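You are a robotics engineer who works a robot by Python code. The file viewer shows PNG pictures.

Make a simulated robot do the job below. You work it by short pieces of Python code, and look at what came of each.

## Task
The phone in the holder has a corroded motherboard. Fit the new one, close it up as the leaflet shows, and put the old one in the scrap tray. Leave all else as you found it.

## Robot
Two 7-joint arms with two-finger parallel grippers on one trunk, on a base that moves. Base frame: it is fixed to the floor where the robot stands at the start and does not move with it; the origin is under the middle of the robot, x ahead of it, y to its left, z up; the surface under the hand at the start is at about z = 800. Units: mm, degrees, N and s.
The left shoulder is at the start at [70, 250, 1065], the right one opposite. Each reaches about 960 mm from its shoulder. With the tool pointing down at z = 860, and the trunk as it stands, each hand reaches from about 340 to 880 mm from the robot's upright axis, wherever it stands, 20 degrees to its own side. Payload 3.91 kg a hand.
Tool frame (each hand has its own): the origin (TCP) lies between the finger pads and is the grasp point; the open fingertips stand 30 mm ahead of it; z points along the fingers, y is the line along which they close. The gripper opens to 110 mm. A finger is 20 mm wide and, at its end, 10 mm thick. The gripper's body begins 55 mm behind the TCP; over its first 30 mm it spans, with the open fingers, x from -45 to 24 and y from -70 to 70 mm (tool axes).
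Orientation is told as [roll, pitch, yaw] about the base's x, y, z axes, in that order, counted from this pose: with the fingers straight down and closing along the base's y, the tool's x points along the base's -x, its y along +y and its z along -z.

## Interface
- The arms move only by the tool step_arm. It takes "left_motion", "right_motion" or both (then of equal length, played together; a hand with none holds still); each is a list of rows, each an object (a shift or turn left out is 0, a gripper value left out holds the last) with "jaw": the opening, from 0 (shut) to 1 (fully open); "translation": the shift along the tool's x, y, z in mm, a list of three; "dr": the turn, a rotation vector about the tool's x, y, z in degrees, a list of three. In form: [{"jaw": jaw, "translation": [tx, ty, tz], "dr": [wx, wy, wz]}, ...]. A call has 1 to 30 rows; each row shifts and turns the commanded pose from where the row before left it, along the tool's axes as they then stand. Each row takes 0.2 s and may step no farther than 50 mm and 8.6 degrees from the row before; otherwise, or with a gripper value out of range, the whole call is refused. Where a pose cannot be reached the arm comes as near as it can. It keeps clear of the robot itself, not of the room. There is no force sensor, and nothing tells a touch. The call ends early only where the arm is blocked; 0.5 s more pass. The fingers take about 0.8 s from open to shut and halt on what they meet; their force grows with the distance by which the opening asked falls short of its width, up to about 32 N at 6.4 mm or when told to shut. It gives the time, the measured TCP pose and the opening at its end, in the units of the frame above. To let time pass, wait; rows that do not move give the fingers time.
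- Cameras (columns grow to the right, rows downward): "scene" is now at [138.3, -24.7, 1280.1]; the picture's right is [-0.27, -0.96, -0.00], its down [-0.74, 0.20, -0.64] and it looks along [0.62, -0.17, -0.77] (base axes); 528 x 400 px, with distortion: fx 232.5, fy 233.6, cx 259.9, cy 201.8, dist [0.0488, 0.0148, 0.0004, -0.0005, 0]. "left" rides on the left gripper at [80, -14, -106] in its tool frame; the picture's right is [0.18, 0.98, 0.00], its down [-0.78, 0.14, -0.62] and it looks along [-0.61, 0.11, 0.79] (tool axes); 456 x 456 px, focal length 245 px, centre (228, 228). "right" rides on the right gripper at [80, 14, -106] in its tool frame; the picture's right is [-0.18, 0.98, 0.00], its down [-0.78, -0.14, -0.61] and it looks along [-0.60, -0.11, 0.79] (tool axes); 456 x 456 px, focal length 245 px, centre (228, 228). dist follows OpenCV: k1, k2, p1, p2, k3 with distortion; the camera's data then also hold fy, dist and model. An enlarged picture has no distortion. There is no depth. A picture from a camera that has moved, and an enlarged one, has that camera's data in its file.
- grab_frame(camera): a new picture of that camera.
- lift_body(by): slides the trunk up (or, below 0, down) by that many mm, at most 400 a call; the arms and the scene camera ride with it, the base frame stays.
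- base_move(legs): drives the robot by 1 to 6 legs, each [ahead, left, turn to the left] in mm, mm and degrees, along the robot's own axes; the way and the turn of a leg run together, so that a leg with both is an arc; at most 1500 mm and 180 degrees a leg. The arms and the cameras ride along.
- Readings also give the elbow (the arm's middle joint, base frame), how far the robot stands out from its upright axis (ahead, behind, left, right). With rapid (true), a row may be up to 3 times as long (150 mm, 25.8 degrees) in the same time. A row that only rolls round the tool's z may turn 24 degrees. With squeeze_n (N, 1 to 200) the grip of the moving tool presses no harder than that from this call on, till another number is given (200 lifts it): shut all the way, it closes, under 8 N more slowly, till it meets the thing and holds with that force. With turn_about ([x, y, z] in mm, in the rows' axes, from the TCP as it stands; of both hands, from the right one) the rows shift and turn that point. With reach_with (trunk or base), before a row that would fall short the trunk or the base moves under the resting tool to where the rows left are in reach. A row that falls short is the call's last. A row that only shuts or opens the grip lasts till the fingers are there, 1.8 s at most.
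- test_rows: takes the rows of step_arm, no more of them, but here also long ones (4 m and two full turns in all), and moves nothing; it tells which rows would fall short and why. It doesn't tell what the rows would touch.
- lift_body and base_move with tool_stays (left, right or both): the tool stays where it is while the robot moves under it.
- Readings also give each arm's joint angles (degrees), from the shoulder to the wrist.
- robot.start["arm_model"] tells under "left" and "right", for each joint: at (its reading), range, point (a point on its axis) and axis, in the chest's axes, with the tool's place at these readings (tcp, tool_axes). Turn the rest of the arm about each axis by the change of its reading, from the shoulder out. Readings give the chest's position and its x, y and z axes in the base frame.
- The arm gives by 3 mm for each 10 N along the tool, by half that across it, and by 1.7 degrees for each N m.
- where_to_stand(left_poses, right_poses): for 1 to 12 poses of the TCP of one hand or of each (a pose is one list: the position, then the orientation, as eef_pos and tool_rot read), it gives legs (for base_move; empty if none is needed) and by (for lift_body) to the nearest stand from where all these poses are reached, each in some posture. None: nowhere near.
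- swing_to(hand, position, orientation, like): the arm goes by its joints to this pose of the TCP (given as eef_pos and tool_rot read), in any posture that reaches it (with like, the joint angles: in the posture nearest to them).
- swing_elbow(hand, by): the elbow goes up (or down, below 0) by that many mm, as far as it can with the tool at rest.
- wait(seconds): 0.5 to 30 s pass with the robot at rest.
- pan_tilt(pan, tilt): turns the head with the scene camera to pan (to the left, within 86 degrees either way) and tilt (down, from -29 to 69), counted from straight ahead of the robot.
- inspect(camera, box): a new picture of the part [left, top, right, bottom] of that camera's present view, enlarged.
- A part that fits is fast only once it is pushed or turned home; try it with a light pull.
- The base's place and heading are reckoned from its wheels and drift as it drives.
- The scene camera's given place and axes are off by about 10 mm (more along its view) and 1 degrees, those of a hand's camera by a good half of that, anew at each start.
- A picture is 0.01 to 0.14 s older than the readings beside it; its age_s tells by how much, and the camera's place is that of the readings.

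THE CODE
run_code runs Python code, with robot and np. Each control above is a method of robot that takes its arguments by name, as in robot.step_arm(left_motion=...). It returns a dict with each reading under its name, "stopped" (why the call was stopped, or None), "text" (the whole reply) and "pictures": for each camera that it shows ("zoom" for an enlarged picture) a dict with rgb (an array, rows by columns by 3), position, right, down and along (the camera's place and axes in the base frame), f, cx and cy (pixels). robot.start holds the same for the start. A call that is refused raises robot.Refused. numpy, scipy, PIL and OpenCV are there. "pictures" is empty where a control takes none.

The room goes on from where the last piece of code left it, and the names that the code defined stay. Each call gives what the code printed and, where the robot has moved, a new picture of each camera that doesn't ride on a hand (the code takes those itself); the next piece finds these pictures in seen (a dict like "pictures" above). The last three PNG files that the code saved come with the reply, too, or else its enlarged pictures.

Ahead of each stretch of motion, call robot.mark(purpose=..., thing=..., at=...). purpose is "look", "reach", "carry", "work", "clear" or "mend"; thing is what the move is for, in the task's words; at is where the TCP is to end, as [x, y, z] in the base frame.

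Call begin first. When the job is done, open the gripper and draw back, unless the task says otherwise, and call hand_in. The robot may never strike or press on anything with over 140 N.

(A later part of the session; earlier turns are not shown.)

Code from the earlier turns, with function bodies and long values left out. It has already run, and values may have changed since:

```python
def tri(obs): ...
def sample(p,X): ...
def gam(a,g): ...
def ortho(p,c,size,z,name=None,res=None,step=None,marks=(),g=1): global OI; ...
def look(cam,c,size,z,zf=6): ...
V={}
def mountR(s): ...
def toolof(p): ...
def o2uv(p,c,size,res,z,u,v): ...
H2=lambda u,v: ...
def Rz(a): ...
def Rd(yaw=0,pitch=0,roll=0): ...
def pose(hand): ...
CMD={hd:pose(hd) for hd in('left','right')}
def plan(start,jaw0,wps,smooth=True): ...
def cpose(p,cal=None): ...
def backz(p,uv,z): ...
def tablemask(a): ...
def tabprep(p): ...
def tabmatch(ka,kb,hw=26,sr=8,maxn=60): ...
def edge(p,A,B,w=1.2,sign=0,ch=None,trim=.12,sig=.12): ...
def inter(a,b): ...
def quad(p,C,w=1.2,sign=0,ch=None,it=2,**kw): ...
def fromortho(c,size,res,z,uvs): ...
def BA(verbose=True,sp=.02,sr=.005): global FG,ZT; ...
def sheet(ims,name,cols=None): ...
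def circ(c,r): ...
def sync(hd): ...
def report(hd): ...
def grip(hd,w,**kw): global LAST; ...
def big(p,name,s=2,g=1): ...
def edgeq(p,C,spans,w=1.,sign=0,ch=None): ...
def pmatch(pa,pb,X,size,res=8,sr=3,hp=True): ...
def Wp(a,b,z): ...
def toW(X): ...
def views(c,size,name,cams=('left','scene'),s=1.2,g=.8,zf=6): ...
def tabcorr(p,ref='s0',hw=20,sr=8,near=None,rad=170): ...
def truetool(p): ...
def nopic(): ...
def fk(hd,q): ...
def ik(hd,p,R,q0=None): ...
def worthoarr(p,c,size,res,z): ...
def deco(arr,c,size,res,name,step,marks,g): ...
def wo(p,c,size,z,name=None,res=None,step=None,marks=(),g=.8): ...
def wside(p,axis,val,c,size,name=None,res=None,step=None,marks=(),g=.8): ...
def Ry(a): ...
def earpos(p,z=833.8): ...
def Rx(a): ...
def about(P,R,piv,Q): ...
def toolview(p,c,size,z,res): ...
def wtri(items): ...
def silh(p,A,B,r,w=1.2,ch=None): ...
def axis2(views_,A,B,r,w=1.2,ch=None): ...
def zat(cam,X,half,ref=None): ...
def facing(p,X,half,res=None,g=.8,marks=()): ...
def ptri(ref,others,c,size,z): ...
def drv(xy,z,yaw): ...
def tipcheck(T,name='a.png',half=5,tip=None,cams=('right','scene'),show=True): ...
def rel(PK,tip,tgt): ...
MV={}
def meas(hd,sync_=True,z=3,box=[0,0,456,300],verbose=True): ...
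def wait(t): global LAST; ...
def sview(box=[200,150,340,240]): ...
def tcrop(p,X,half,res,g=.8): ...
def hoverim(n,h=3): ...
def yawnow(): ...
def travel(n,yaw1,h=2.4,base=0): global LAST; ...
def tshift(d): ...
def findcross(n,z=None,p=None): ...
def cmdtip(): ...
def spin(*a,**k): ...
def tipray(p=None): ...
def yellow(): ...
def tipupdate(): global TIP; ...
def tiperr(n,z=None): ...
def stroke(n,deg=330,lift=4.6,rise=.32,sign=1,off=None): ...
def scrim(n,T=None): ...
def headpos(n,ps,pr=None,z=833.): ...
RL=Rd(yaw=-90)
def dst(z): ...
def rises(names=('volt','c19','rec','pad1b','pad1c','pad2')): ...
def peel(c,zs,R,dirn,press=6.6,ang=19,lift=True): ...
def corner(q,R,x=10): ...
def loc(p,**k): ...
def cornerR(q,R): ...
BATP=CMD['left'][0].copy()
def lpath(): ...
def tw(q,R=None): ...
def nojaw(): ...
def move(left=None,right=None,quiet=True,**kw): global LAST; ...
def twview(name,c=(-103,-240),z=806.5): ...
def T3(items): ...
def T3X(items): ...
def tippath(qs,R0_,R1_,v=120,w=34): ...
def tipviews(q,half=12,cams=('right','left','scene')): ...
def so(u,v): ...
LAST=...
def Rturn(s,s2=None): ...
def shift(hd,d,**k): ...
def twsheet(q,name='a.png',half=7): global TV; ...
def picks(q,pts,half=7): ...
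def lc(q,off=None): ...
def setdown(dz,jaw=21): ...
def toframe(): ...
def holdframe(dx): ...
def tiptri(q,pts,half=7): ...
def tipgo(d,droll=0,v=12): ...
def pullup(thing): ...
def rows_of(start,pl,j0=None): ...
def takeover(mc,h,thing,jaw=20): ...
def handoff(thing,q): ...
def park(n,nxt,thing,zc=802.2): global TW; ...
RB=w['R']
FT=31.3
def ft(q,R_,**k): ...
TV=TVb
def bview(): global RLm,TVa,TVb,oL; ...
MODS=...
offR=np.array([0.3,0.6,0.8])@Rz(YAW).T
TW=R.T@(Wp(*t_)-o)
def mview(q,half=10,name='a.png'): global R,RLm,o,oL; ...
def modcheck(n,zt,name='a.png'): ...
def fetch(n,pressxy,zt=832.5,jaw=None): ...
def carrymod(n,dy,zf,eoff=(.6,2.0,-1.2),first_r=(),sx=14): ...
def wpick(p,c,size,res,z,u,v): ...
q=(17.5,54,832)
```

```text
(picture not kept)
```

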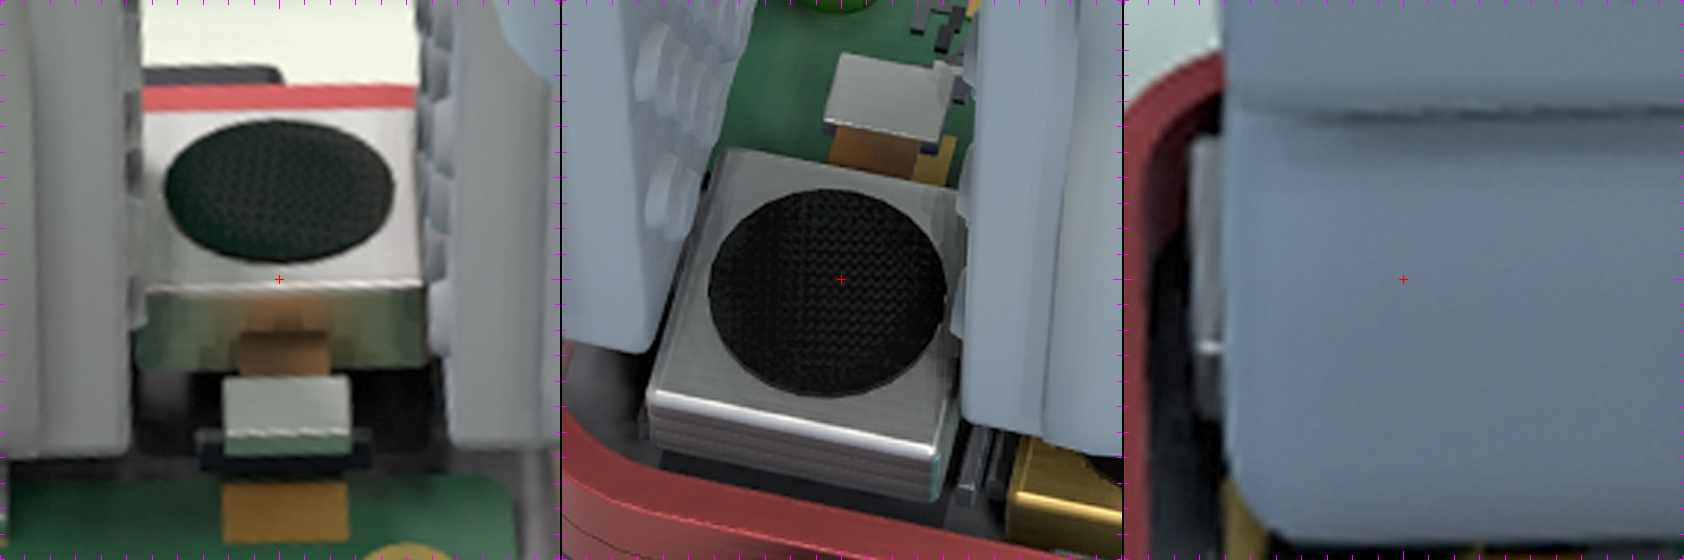

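```python
print(picks((17.5,54,831),{'right':(280,191),'left':(827-562,293)},half=11))
robot.mark(purpose='clear',thing='big camera module',at=CMD['left'][0].tolist())
grip('left',15.0,squeeze_n=3)
mview((17.5,53,829),half=11,name='a.png')
```

```text
(array([ 17.56,  56.27, 833.64]), array([0.02, 0.02]))
left at [ 533.26 -176.76  862.36] rpy [ -0.08   0.04 -83.09] err [-1.19 -3.28 -0.99] [0.03 0.08 0.21] | read-cam [ 0.59 -0.38  0.28] w 14.8 q [91, 23, -94, 103, 90, -86, -3]
L tips [ 17.59  50.09 832.23] 14.8 err [ 0.22 -2.46  0.18] R tip [ 31.26 -36.33 850.7 ]
at 604 s; pictures: scene, z.png, a.png
```

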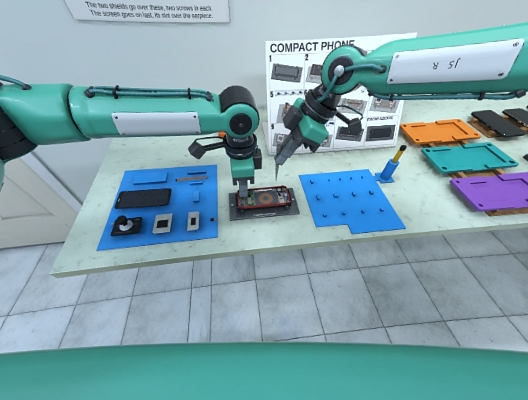

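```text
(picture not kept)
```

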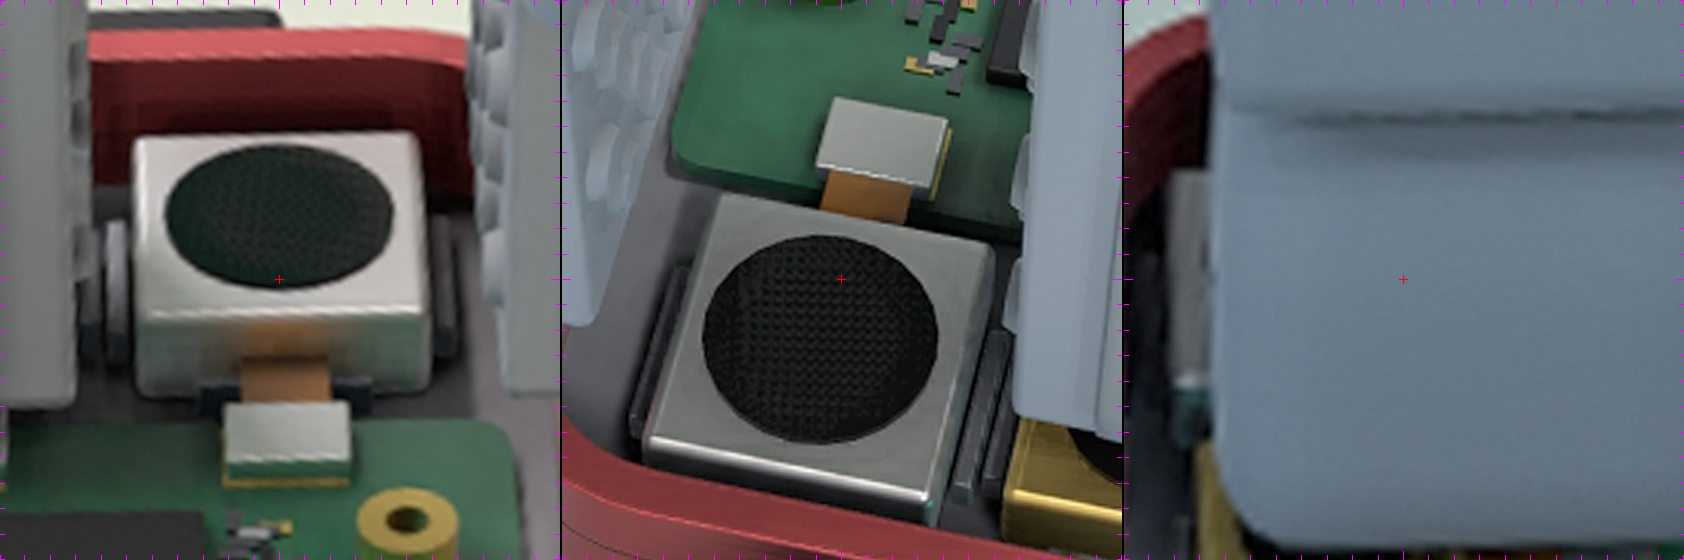

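```python
print(picks((17.5,53,829),{'right':(279,216),'left':(820-562,339)},half=11))
MODS[4]['p']=(-39.0,134.2)
fetch(4,(13.5,52.4),zt=832.6,jaw=15.0)
mview((17.5,52,829.3),half=10,name='a.png')
pr=zat('right',Wp(-39,133,806),14,MV['right']);pl=zat('left',Wp(-39,133,806),14,MV['left']);nopic()
sheet([wo(pl,(-39,133),(24,22),807.4,res=26),facing(pr,Wp(-39,133,806),12,res=26)[0]],'b.png')
```

```text
(array([ 17.58,  56.21, 829.69]), array([0.02, 0.02]))
L tips [-38.17 128.17 809.15] 14.8 err [ 0.62 -1.84  0.15] R tip [ 13.73  52.47 831.28]
at 607 s; pictures: scene, a.png, z.png, b.png
```

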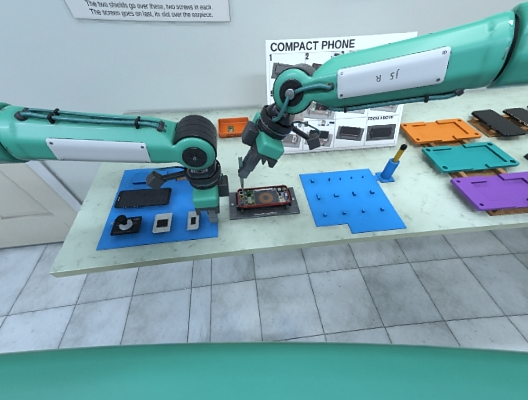

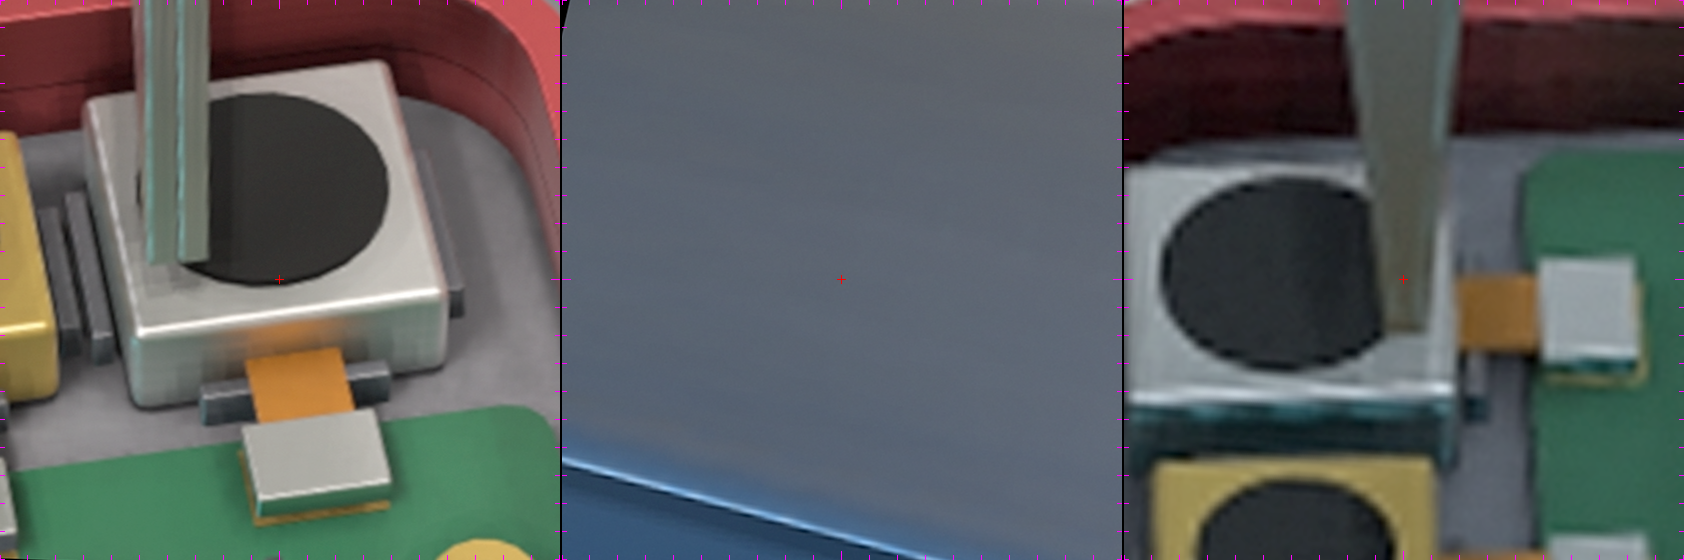

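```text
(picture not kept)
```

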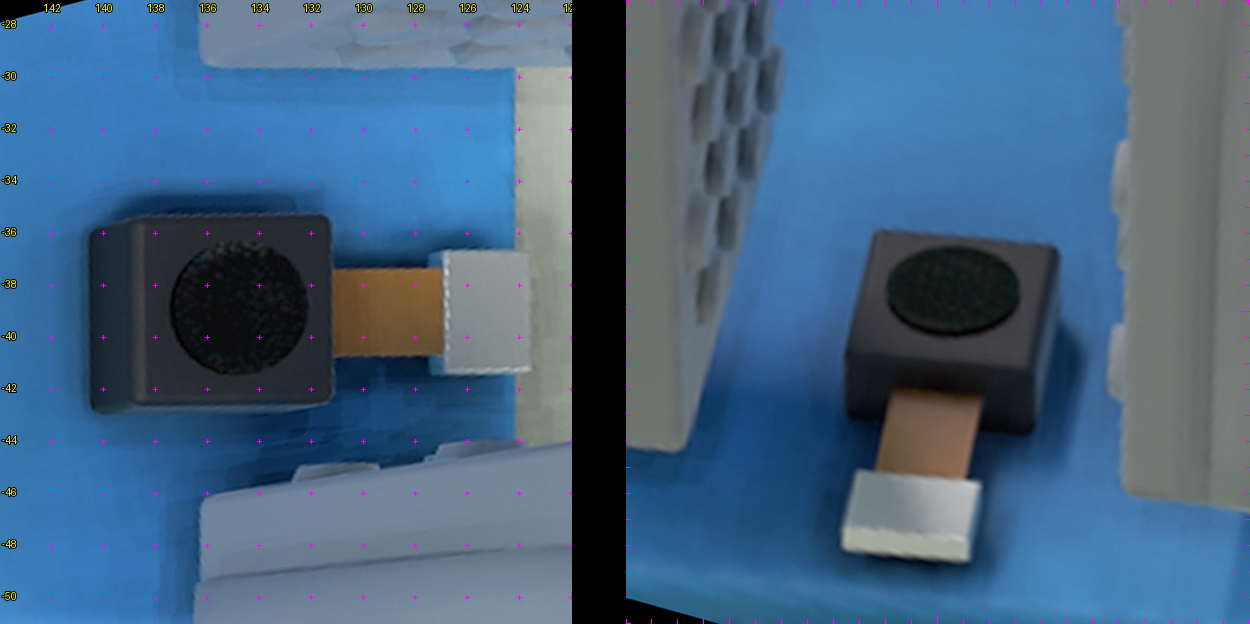

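```python
fr=facing(pr,Wp(-39,133,806),12,res=26)[1]
for nm,l,r in [('lens',(239,307),(953-626,290)),('corner +x-y',(331,217),(1040-626,368)),('conn',(528,251),(971-626,541))]:
    X,e=tri([wpick(pl,(-39,133),(24,22),26,807.4,*l),fr(*r)]);print(nm,toW(X),e)
print(MV['left']['delta'],MV['right']['delta'])
```

```text
lens [-38.62 134.13 806.21] [0.05 0.05]
corner +x-y [-34.87 130.37 805.84] [0.24 0.24]
conn [-36.09 121.74 804.38] [0.12 0.12]
[-0.28  0.66  0.57  0.    0.04  0.13] [ 1.17 -1.07  0.04 -0.02 -0.02  0.07]
at 607 s; pictures: none, as the robot has not moved
```

```python
robot.mark(purpose='work',thing='big camera module',at=shift('right',(0,0,-5.3))['p'].tolist())
move(right=[shift('right',(0,0,-1.5),v=20),shift('right',(0,0,-5.3),v=9)],left=[shift('left',(-.35,0,-1.5),v=10),shift('left',(-.35,0,-4.2),v=10)])
mview((17.5,52,829.3),half=10,name='a.png')
```

```text
L tips [-38.64 127.89 804.91] 14.8 err [ 0.52 -2.15  0.11] R tip [ 13.87  52.39 828.95]
at 608 s; pictures: scene, z.png, a.png
```

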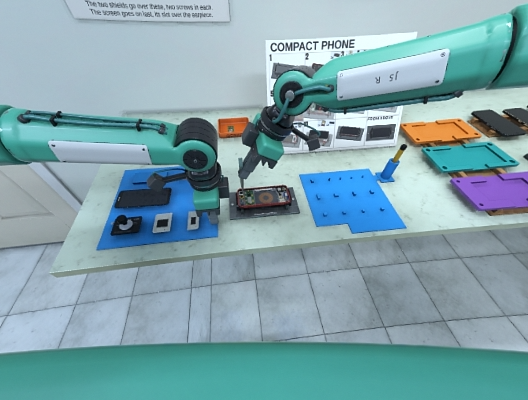

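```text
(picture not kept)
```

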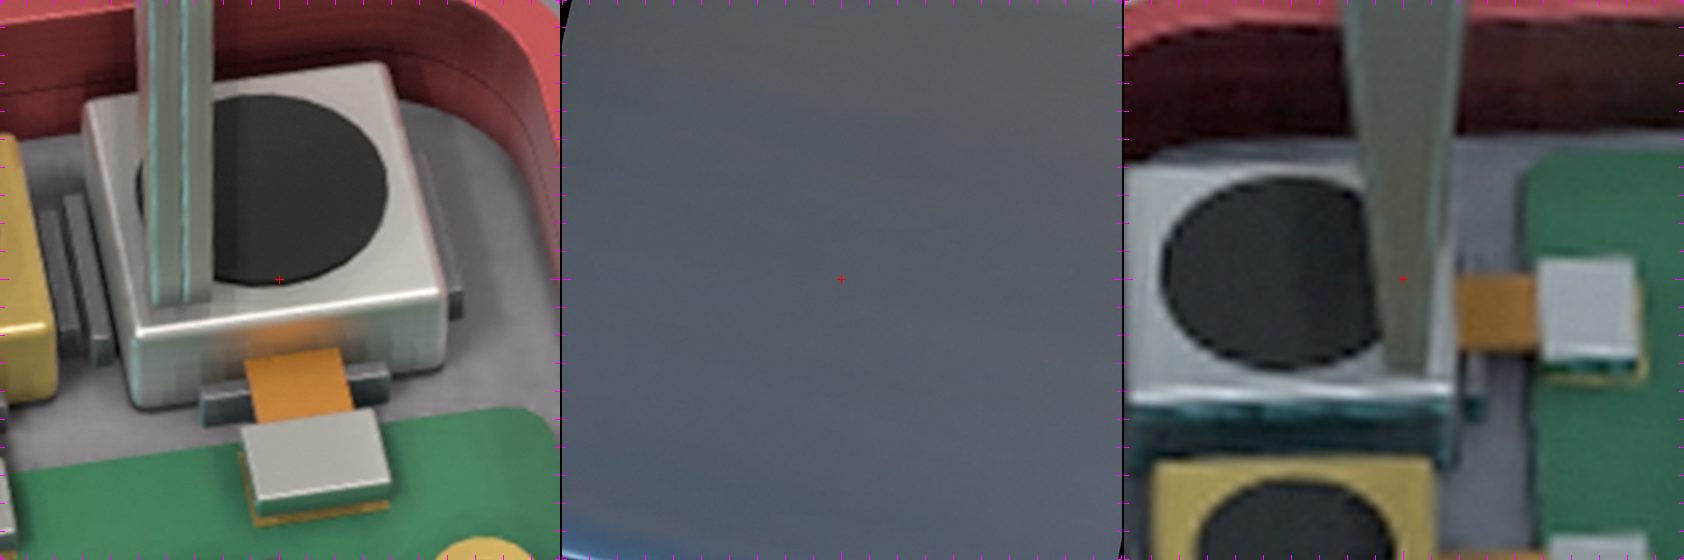

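```python
robot.mark(purpose='work',thing='big camera connector',at=shift('right',(3.6,-6.5,-1.8))['p'].tolist())
move(right=[shift('right',(0,0,5),v=25),shift('right',(3.6,-6.5,5),v=35),shift('right',(3.6,-6.5,1.5),v=18),shift('right',(3.6,-6.5,-1.8),v=10)])
robot.mark(purpose='reach',thing='small black module',at=CMD['left'][0].tolist())
grip('left',0,squeeze_n=6)
mview((17.5,50,828.3),half=10,name='a.png')
pl=zat('left',Wp(-39,133,806),14,MV['left']);nopic()
sheet([wo(pl,(-39,133),(24,22),806.2,res=26)],'b.png')
```

```text
left at [ 467.75 -105.98  835.24] rpy [  0.15  -0.11 -83.06] err [-1.5  -2.83 -0.86] [-0.1  -0.16  0.24] | read-cam [ 0.9  -0.55  0.5 ] w 0.0 q [90, 35, -97, 119, 86, -84, 1]
L tips [-38.58 128.13 805.32] 0.0 err [ 0.46 -1.81  0.51] R tip [ 17.6   45.28 827.04]
at 611 s; pictures: scene, a.png, z.png, b.png
```

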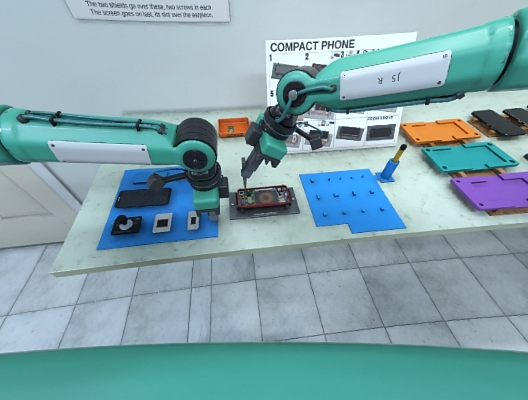

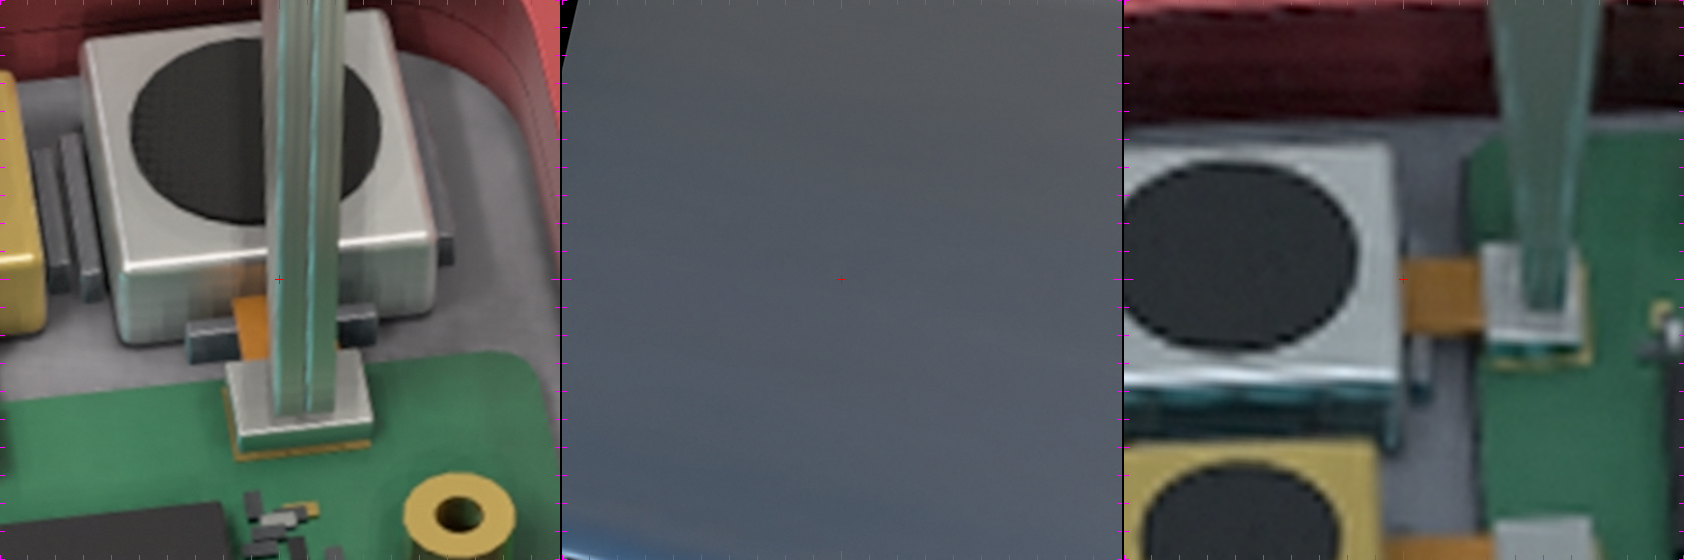

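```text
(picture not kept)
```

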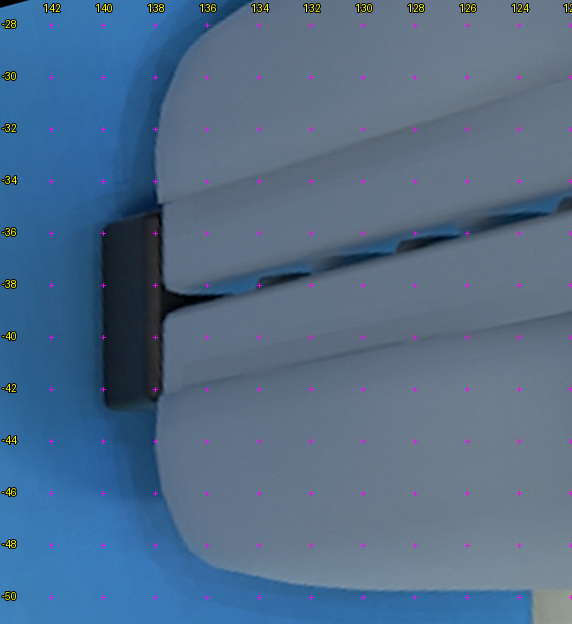

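```python
robot.mark(purpose='mend',thing='small black module',at=shift('left',(0,0,-1.1))['p'].tolist())
grip('left',13,squeeze_n=6)
move(left=[shift('left',(0,0,-1.1),t=.2)])
oL,RLm=meas('left',False,verbose=False);print(toW(oL+RLm@[0,0,FT]))
grip('left',0,squeeze_n=6)
oL,RLm=meas('left',False,verbose=False);print(toW(oL+RLm@[0,0,FT]),LAST['left_width'])
pl=zat('left',Wp(-39,133,806),14,MV['left']);nopic()
sheet([wo(pl,(-39,133),(24,22),805.3,res=26)],'b.png')
```

```text
left at [ 468.83 -106.85  834.99] rpy [  0.02   0.04 -83.09] err [-0.42 -3.69 -1.11] [ 0.04 -0.01  0.21] | read-cam [-0.58  0.51  0.05] w 12.7 q [90, 35, -97, 119, 86, -84, 1]
[-39.01 128.45 803.9 ]
left at [ 469.83 -106.69  834.07] rpy [  0.12   0.   -83.09] err [ 0.58 -3.54 -0.93] [ 0.01 -0.12  0.21] | read-cam [ 1.32  0.46 -0.33] w 6.5 q [90, 35, -97, 119, 86, -84, 1]
[-38.28 128.36 803.59] 6.5
at 613 s; pictures: scene, z.png, b.png
```

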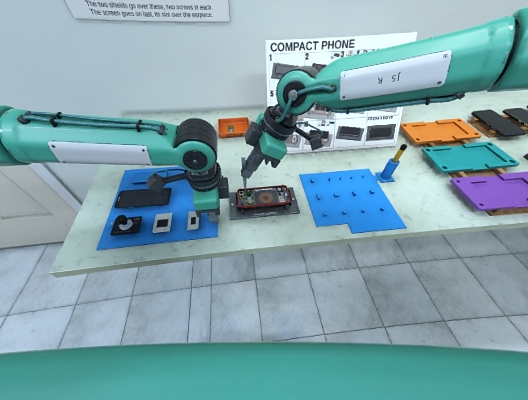

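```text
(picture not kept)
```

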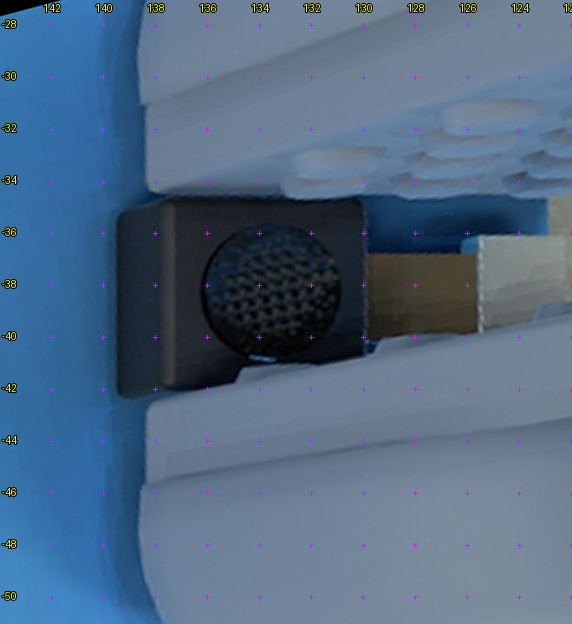

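```python
MODS[4]['s']=(-20.1,56.15)
carrymod(4,5.3,834.6,eoff=(.2,2.4,-.3),first_r=[shift('right',(0,0,12),v=40)])
mview((-20,54,832),half=10,name='a.png')
```

```text
L tips [-19.54  51.01 834.43] 6.5 err [ 0.34 -2.26  0.13] R tip [ -6.28 -35.53 851.5 ]
at 616 s; pictures: scene, z.png, a.png
```

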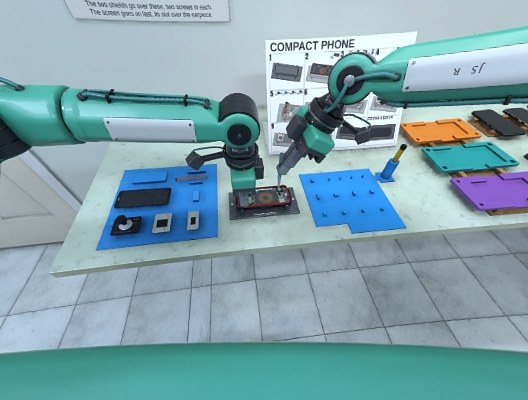

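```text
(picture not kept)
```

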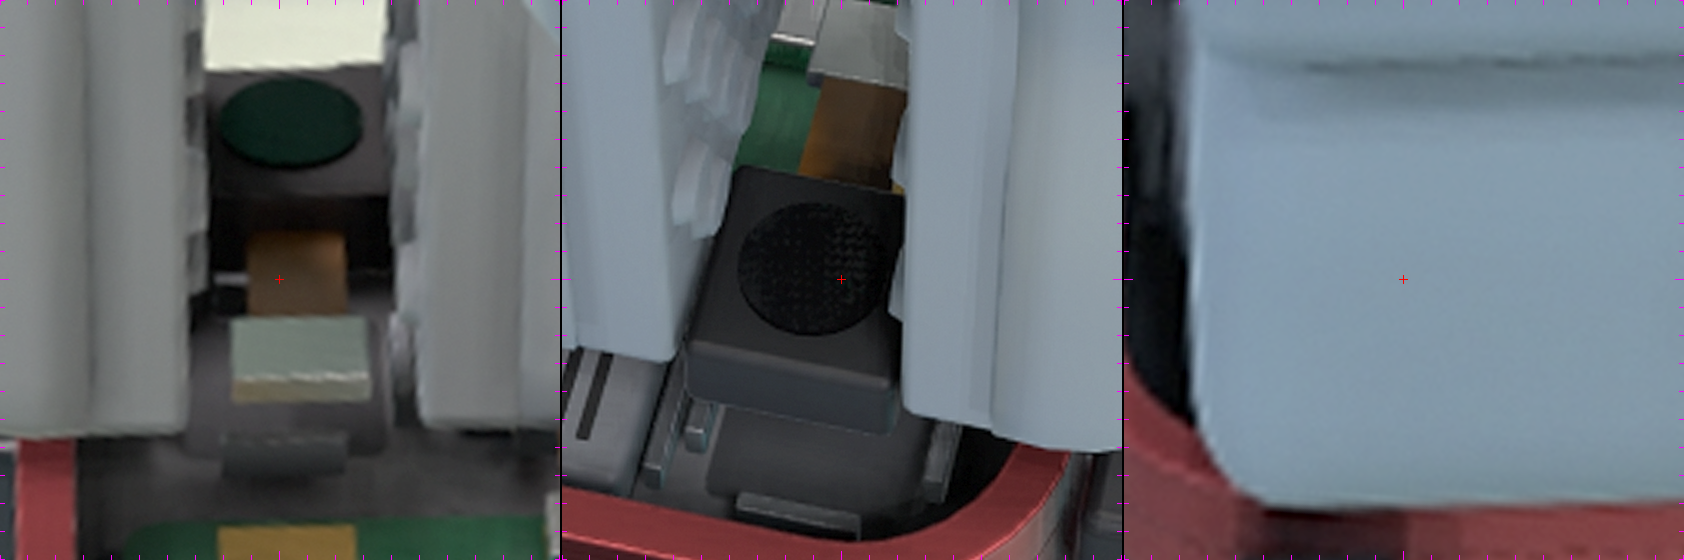

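```python
q=(-20,54,832)
print(picks(q,{'right':(290,121),'left':(812-562,268)},half=10))
print('conn corner +x,+y',picks(q,{'right':(365,316),'left':(809-562,69)},half=10))
print('top corner +x,+y',picks(q,{'right':(385,63),'left':(689-562,345)},half=10))
sheet([wo(TV['left'],(-20,56),(16,16),826.8,res=44,g=.55),wo(TV['right'],(-20,50),(16,16),826.8,res=44,g=.55)],'a.png')
```

```text
(array([-19.57,  56.72, 837.01]), array([0.02, 0.02]))
conn corner +x,+y (array([-17.24,  47.59, 835.25]), array([0.05, 0.05]))
top corner +x,+y (array([-16.1 ,  60.51, 836.74]), array([0.08, 0.08]))
at 616 s; pictures: a.png
```

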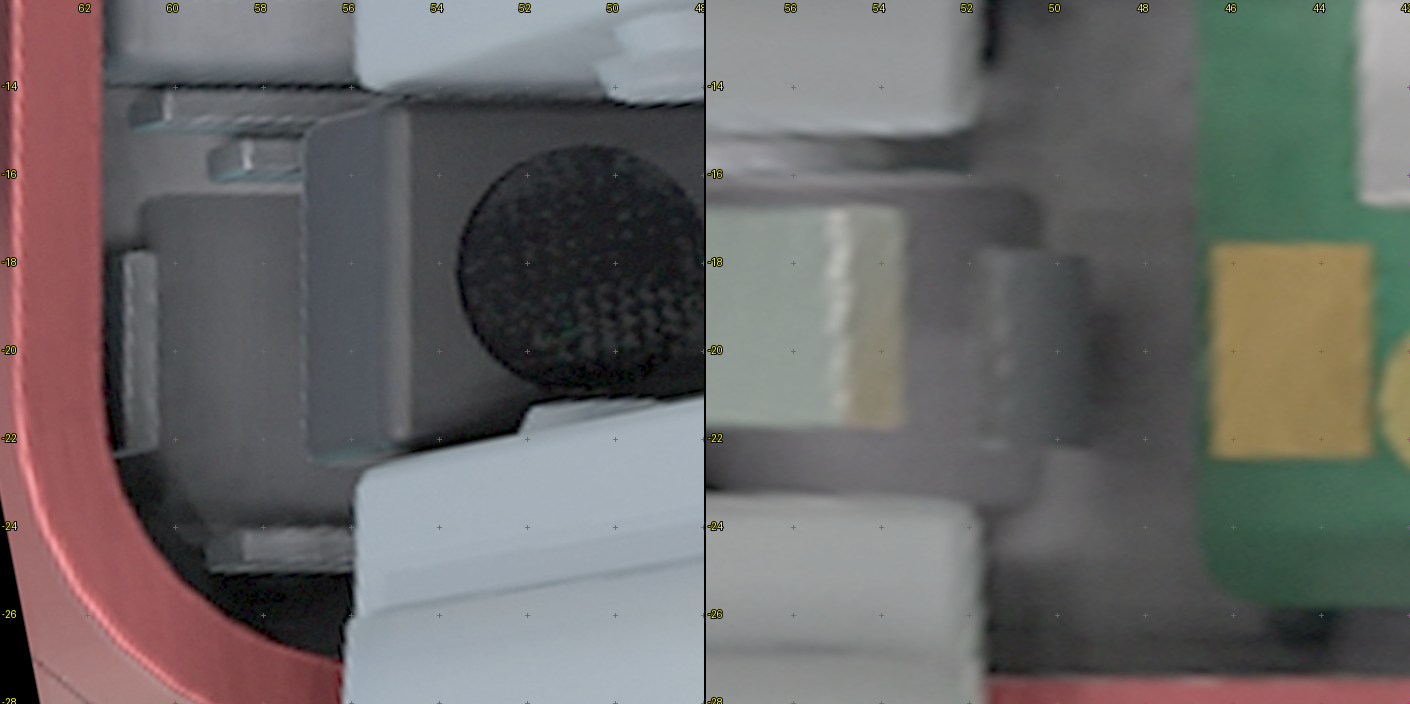

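```python
robot.mark(purpose='carry',thing='small black module',at=shift('left',(-.3,-.75,-2.5))['p'].tolist())
move(left=[shift('left',(-.3,-.75,-2.5),v=8)])
mview((-20,54,831),half=10,name='a.png')
```

```text
L tips [-19.79  50.39 831.66] 6.5 err [ 0.41 -2.1  -0.14] R tip [ -6.25 -35.49 851.43]
at 616 s; pictures: scene, z.png, a.png
```

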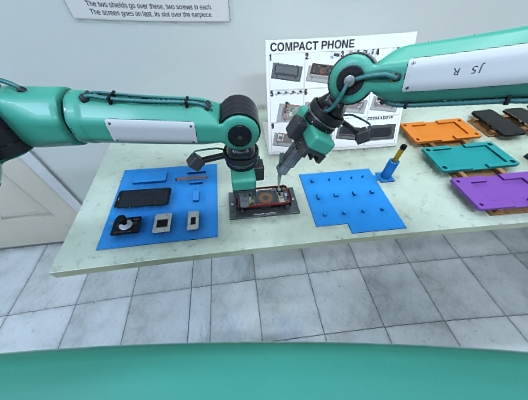

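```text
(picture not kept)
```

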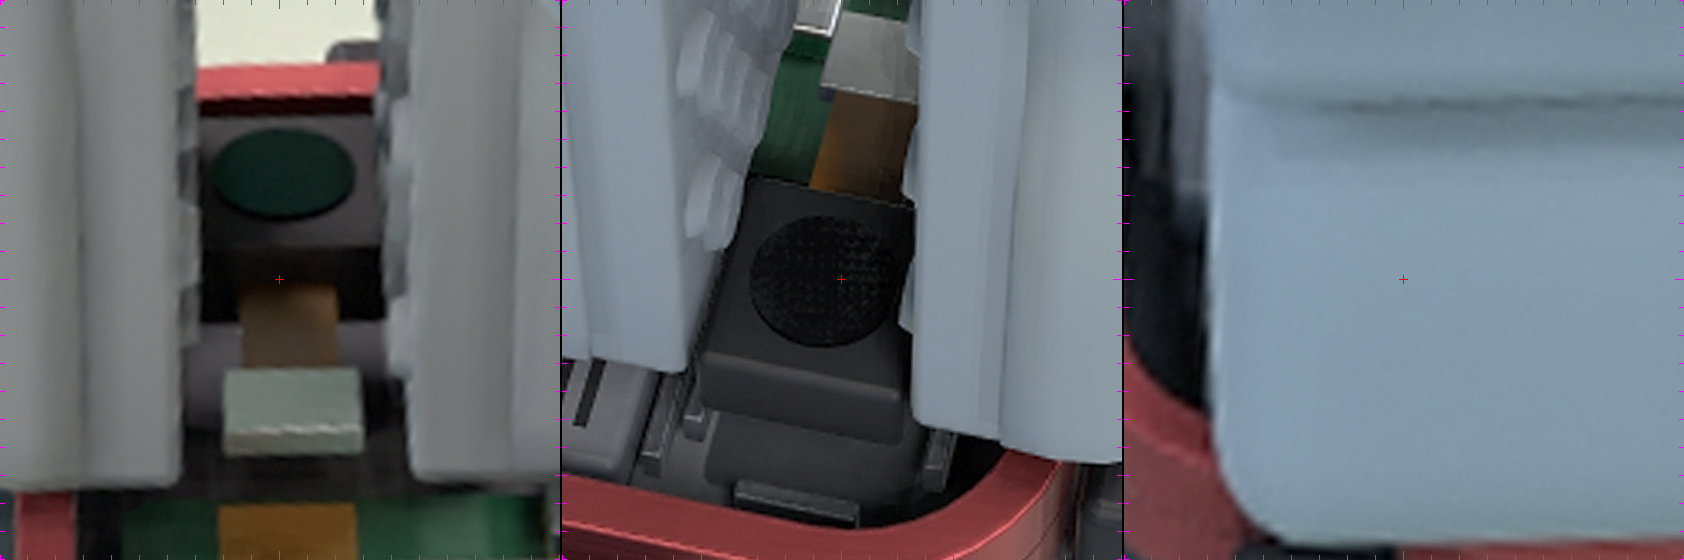

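```python
X,e=picks((-20,54,831),{'right':(283,173),'left':(824-562,281)},half=10);print(X,e)
if abs(X[0]+19.98)<.3 and abs(X[1]-56.1)<.3:
    robot.mark(purpose='clear',thing='small black module',at=CMD['left'][0].tolist())
    grip('left',11,squeeze_n=3)
    mview((-20,53,829),half=10,name='a.png')
```

```text
[-19.85  56.08 834.19] [0.03 0.03]
left at [ 496.95 -180.76  861.19] rpy [ -0.05   0.1  -83.13] err [-0.16 -2.85 -1.91] [0.09 0.06 0.17] | read-cam [-0.8  -0.27  2.05] w 10.6 q [91, 23, -94, 109, 90, -87, 3]
L tips [-19.95  49.94 831.76] 10.6 err [ 0.27 -2.56 -0.04] R tip [ -6.26 -35.5  851.49]
at 617 s; pictures: scene, z.png, a.png
```

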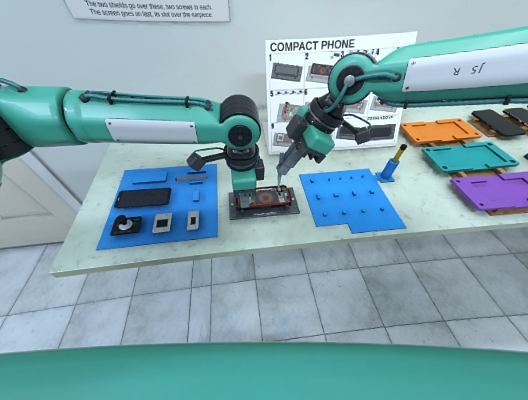

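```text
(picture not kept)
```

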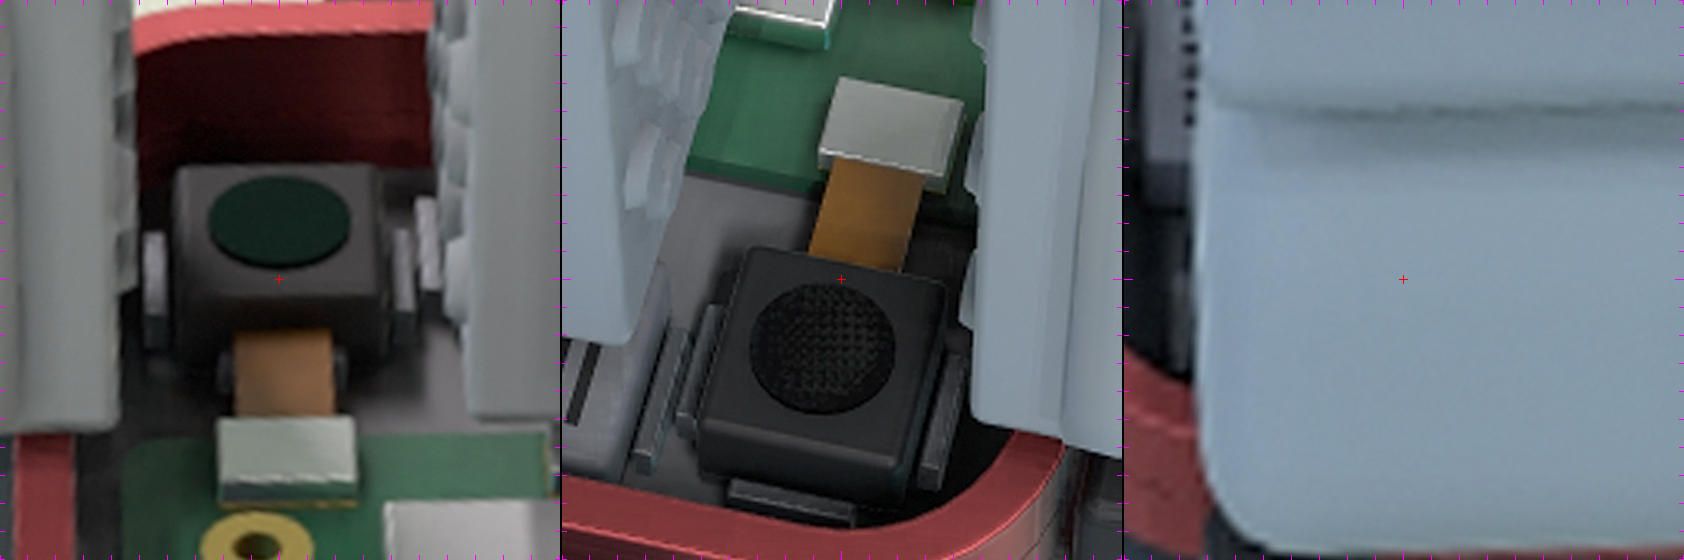

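```python
print(picks((-20,53,829),{'right':(279,222),'left':(822-562,348)},half=10))
print(BATP, toW(BATP[0]) if isinstance(BATP,(tuple,list)) else toW(BATP))
print(list(V.keys()))
```

```text
(array([-19.98,  56.04, 829.24]), array([0.04, 0.04]))
[445.67  96.26 855.2 ] [-39.3 330.8 855.2]
['s0', 'l0', 'r0', 'l1', 's1', 'l2', 'l3', 's3', 'l4', 'l5', 'r1', 'l6', 's6', 'l7', 'r2', 'l8', 'r3', 'r3z', 's8', 'l9', 'l10', 'l11', 's12', 'r13', 'l13', 's13', 'r14', 'r15', 's15', 'r15z', 'l_sh1', 'r_open1', 'l_open1', 'r_open2', 's_open2', 'l_open3', 'rib_grip', 'r_bat', 'l_bat', 'l_batgrip', 'r_tw', 's_tw', 'l_mod', 'r_mod', 's_tray', 'r_nomod', 'l_nomod', 's_nomod', 'l_pockets', 's_empty', 'r_empty', 's_newb']
at 617 s; pictures: none, as the robot has not moved
```

```python
wl=[dict(**shift('left',(0,0,14),v=40)),dict(p=Wp(-25,90,885),R=RL,v=120,jaw=18),dict(p=Wp(-38,250,885),v=200,jaw=36),dict(p=Wp(-39.3,320,876),v=140,jaw=36),dict(p=Wp(-39.3,331.5,866),v=60)]
pxy=(-18.6,54.3)
wr=[dict(p=CMD['right'][0],t=1.0),dict(p=tw((pxy[0],pxy[1]-8,848),RB)['p']+offR,R=RB,v=110),dict(p=tw((*pxy,842),RB)['p']+offR,v=50),dict(p=tw((*pxy,832.6),RB)['p']+offR,v=30)]
robot.mark(purpose='reach',thing='suction cup on the battery',at=wl[-1]['p'].tolist())
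move(left=wl,right=wr)
oL,RLm=meas('left',False,box=[0,0,456,400]);o,R=meas('right',False,box=[0,40,456,300],verbose=False);sview([200,140,340,240]);print(toW(o+R@TW))
TV=tipviews((-20,52,829),12,cams=('right','scene'));TV['scene']['delta']=MV['scene']['delta'];nopic()
sheet([facing(TV[c],Wp(-20,52,829),10,res=28)[0] for c in TV],'a.png')
sheet([wo(MV['left'],(-40,331),(80,90),814,res=8),toolview(V['l_batgrip'],(0,0),(90,80),43.4,8)],'b.png')
```

```text
meas left [-39.43 329.63 865.78] err [-0.13 -1.87 -0.22] [-0.18 -0.29  0.13]
[-18.3   53.68 831.72]
at 621 s; pictures: scene, z.png, a.png, b.png
```

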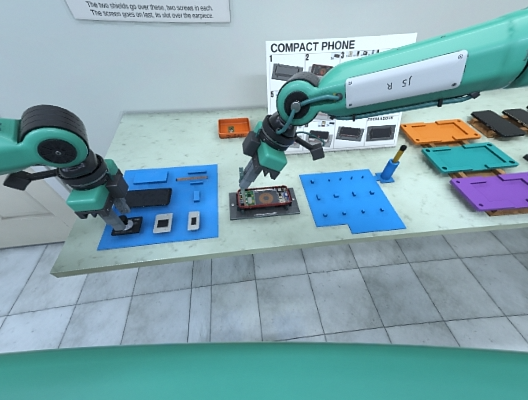

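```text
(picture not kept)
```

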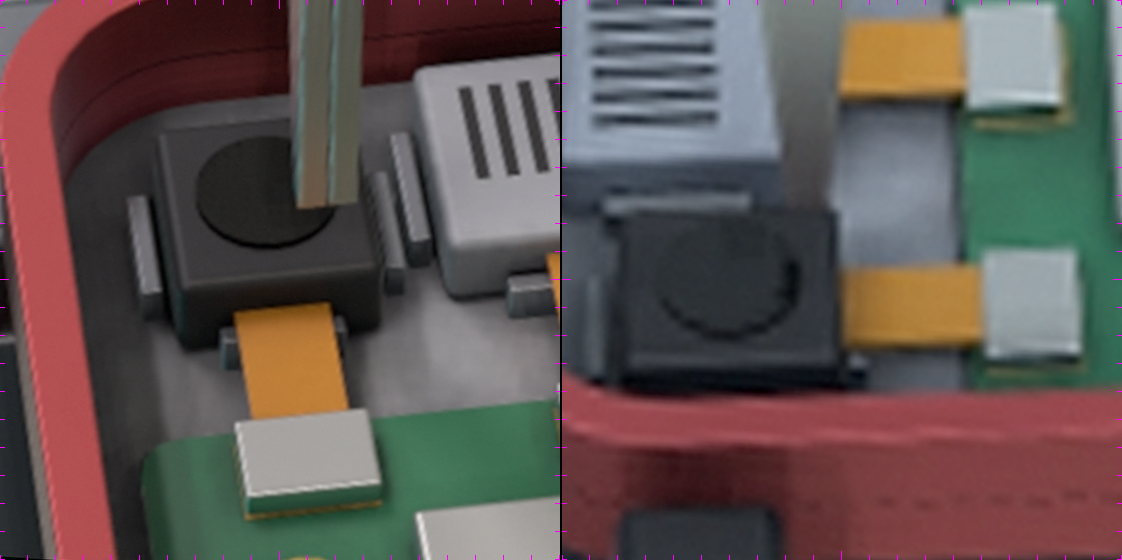

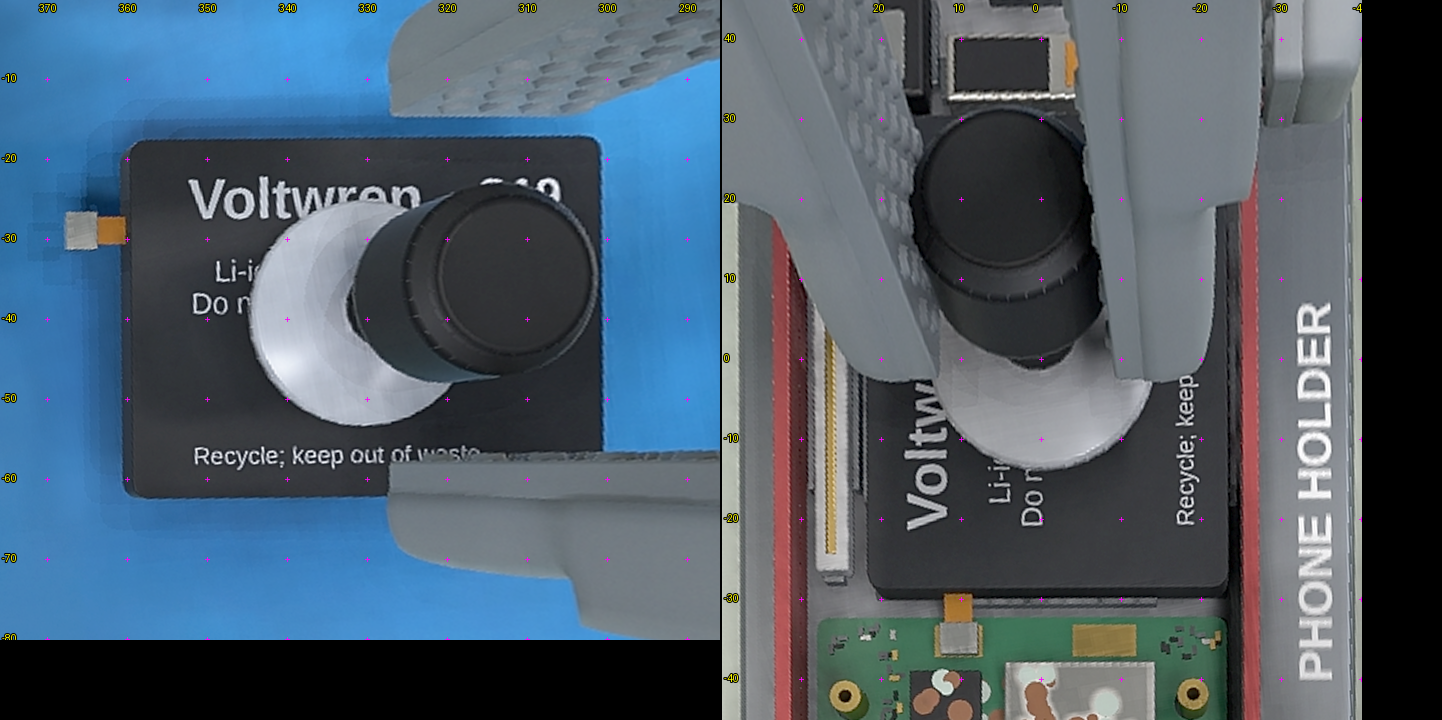

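```python
robot.mark(purpose='work',thing='small black module',at=shift('right',(-.3,.6,-6.1))['p'].tolist())
move(right=[shift('right',(-.3,.6,-2),v=20),shift('right',(-.3,.6,-6.1),v=9)],left=[shift('left',(0.1,.8,-8.6),v=15)])
def rview(q,half=10,name='a.png'):
    global o,R,TV
    o,R=meas('right',False,box=[0,40,456,300],verbose=False);sview([200,140,340,240]);print('R tip',toW(o+R@TW))
    TV=tipviews(q,half+2,cams=('right','scene'));TV['scene']['delta']=MV['scene']['delta'];nopic()
    sheet([facing(TV[c],Wp(*q),half,res=min(30,280/half))[0] for c in TV],name)
oL,RLm=meas('left',False,box=[0,0,456,400])
rview((-20,52,829))
```

```text
meas left [-39.81 330.33 857.98] err [-0.61 -1.97  0.58] [-0.02 -0.3   0.16]
R tip [-17.91  54.48 828.3 ]
at 622 s; pictures: scene, z.png, a.png
```

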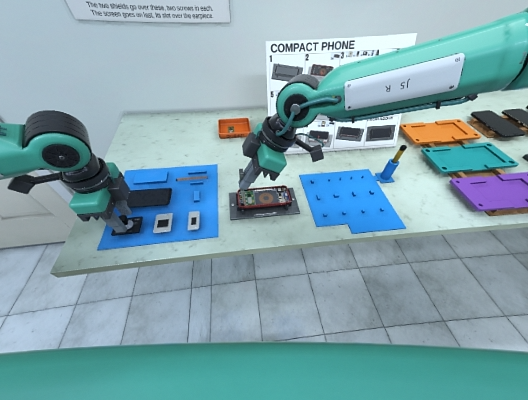

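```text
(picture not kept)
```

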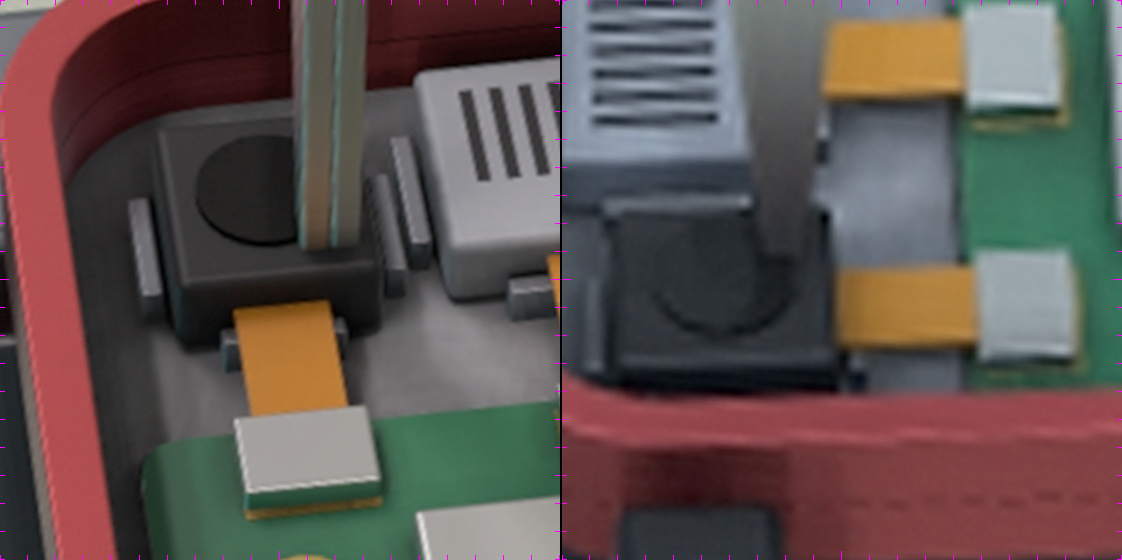

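```python
robot.mark(purpose='work',thing='small module connector',at=shift('right',(-1.9,-8.3,-1.3))['p'].tolist())
move(right=[shift('right',(0,0,5),v=25),shift('right',(-1.9,-8.3,5),v=35),shift('right',(-1.9,-8.3,1.5),v=18),shift('right',(-1.9,-8.3,-1.3),v=10)])
robot.mark(purpose='reach',thing='suction cup on the battery',at=CMD['left'][0].tolist())
grip('left',0,squeeze_n=30)
oL,RLm=meas('left',False,box=[0,0,456,400]);V['l_batgrip2']=MV['left']
rview((-20,50,828))
sheet([wo(MV['left'],(-40,333),(60,80),814,res=11)],'b.png')
```

```text
left at [444.24  94.4  857.08] rpy [  0.23  -0.06 -83.17] err [-1.36 -3.36 -0.32] [-0.03 -0.24  0.13] | read-cam [-1.49  0.37  1.06] w 18.6 q [91, 67, -95, 128, 87, -86, -22]
meas left [-39.84 330.01 857.97] err [-0.64 -2.29  0.57] [-0.07 -0.24  0.16]
R tip [-19.75  45.48 826.8 ]
at 624 s; pictures: scene, z.png, a.png, b.png
```

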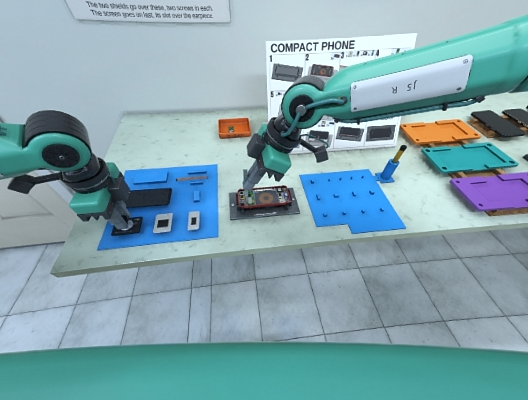

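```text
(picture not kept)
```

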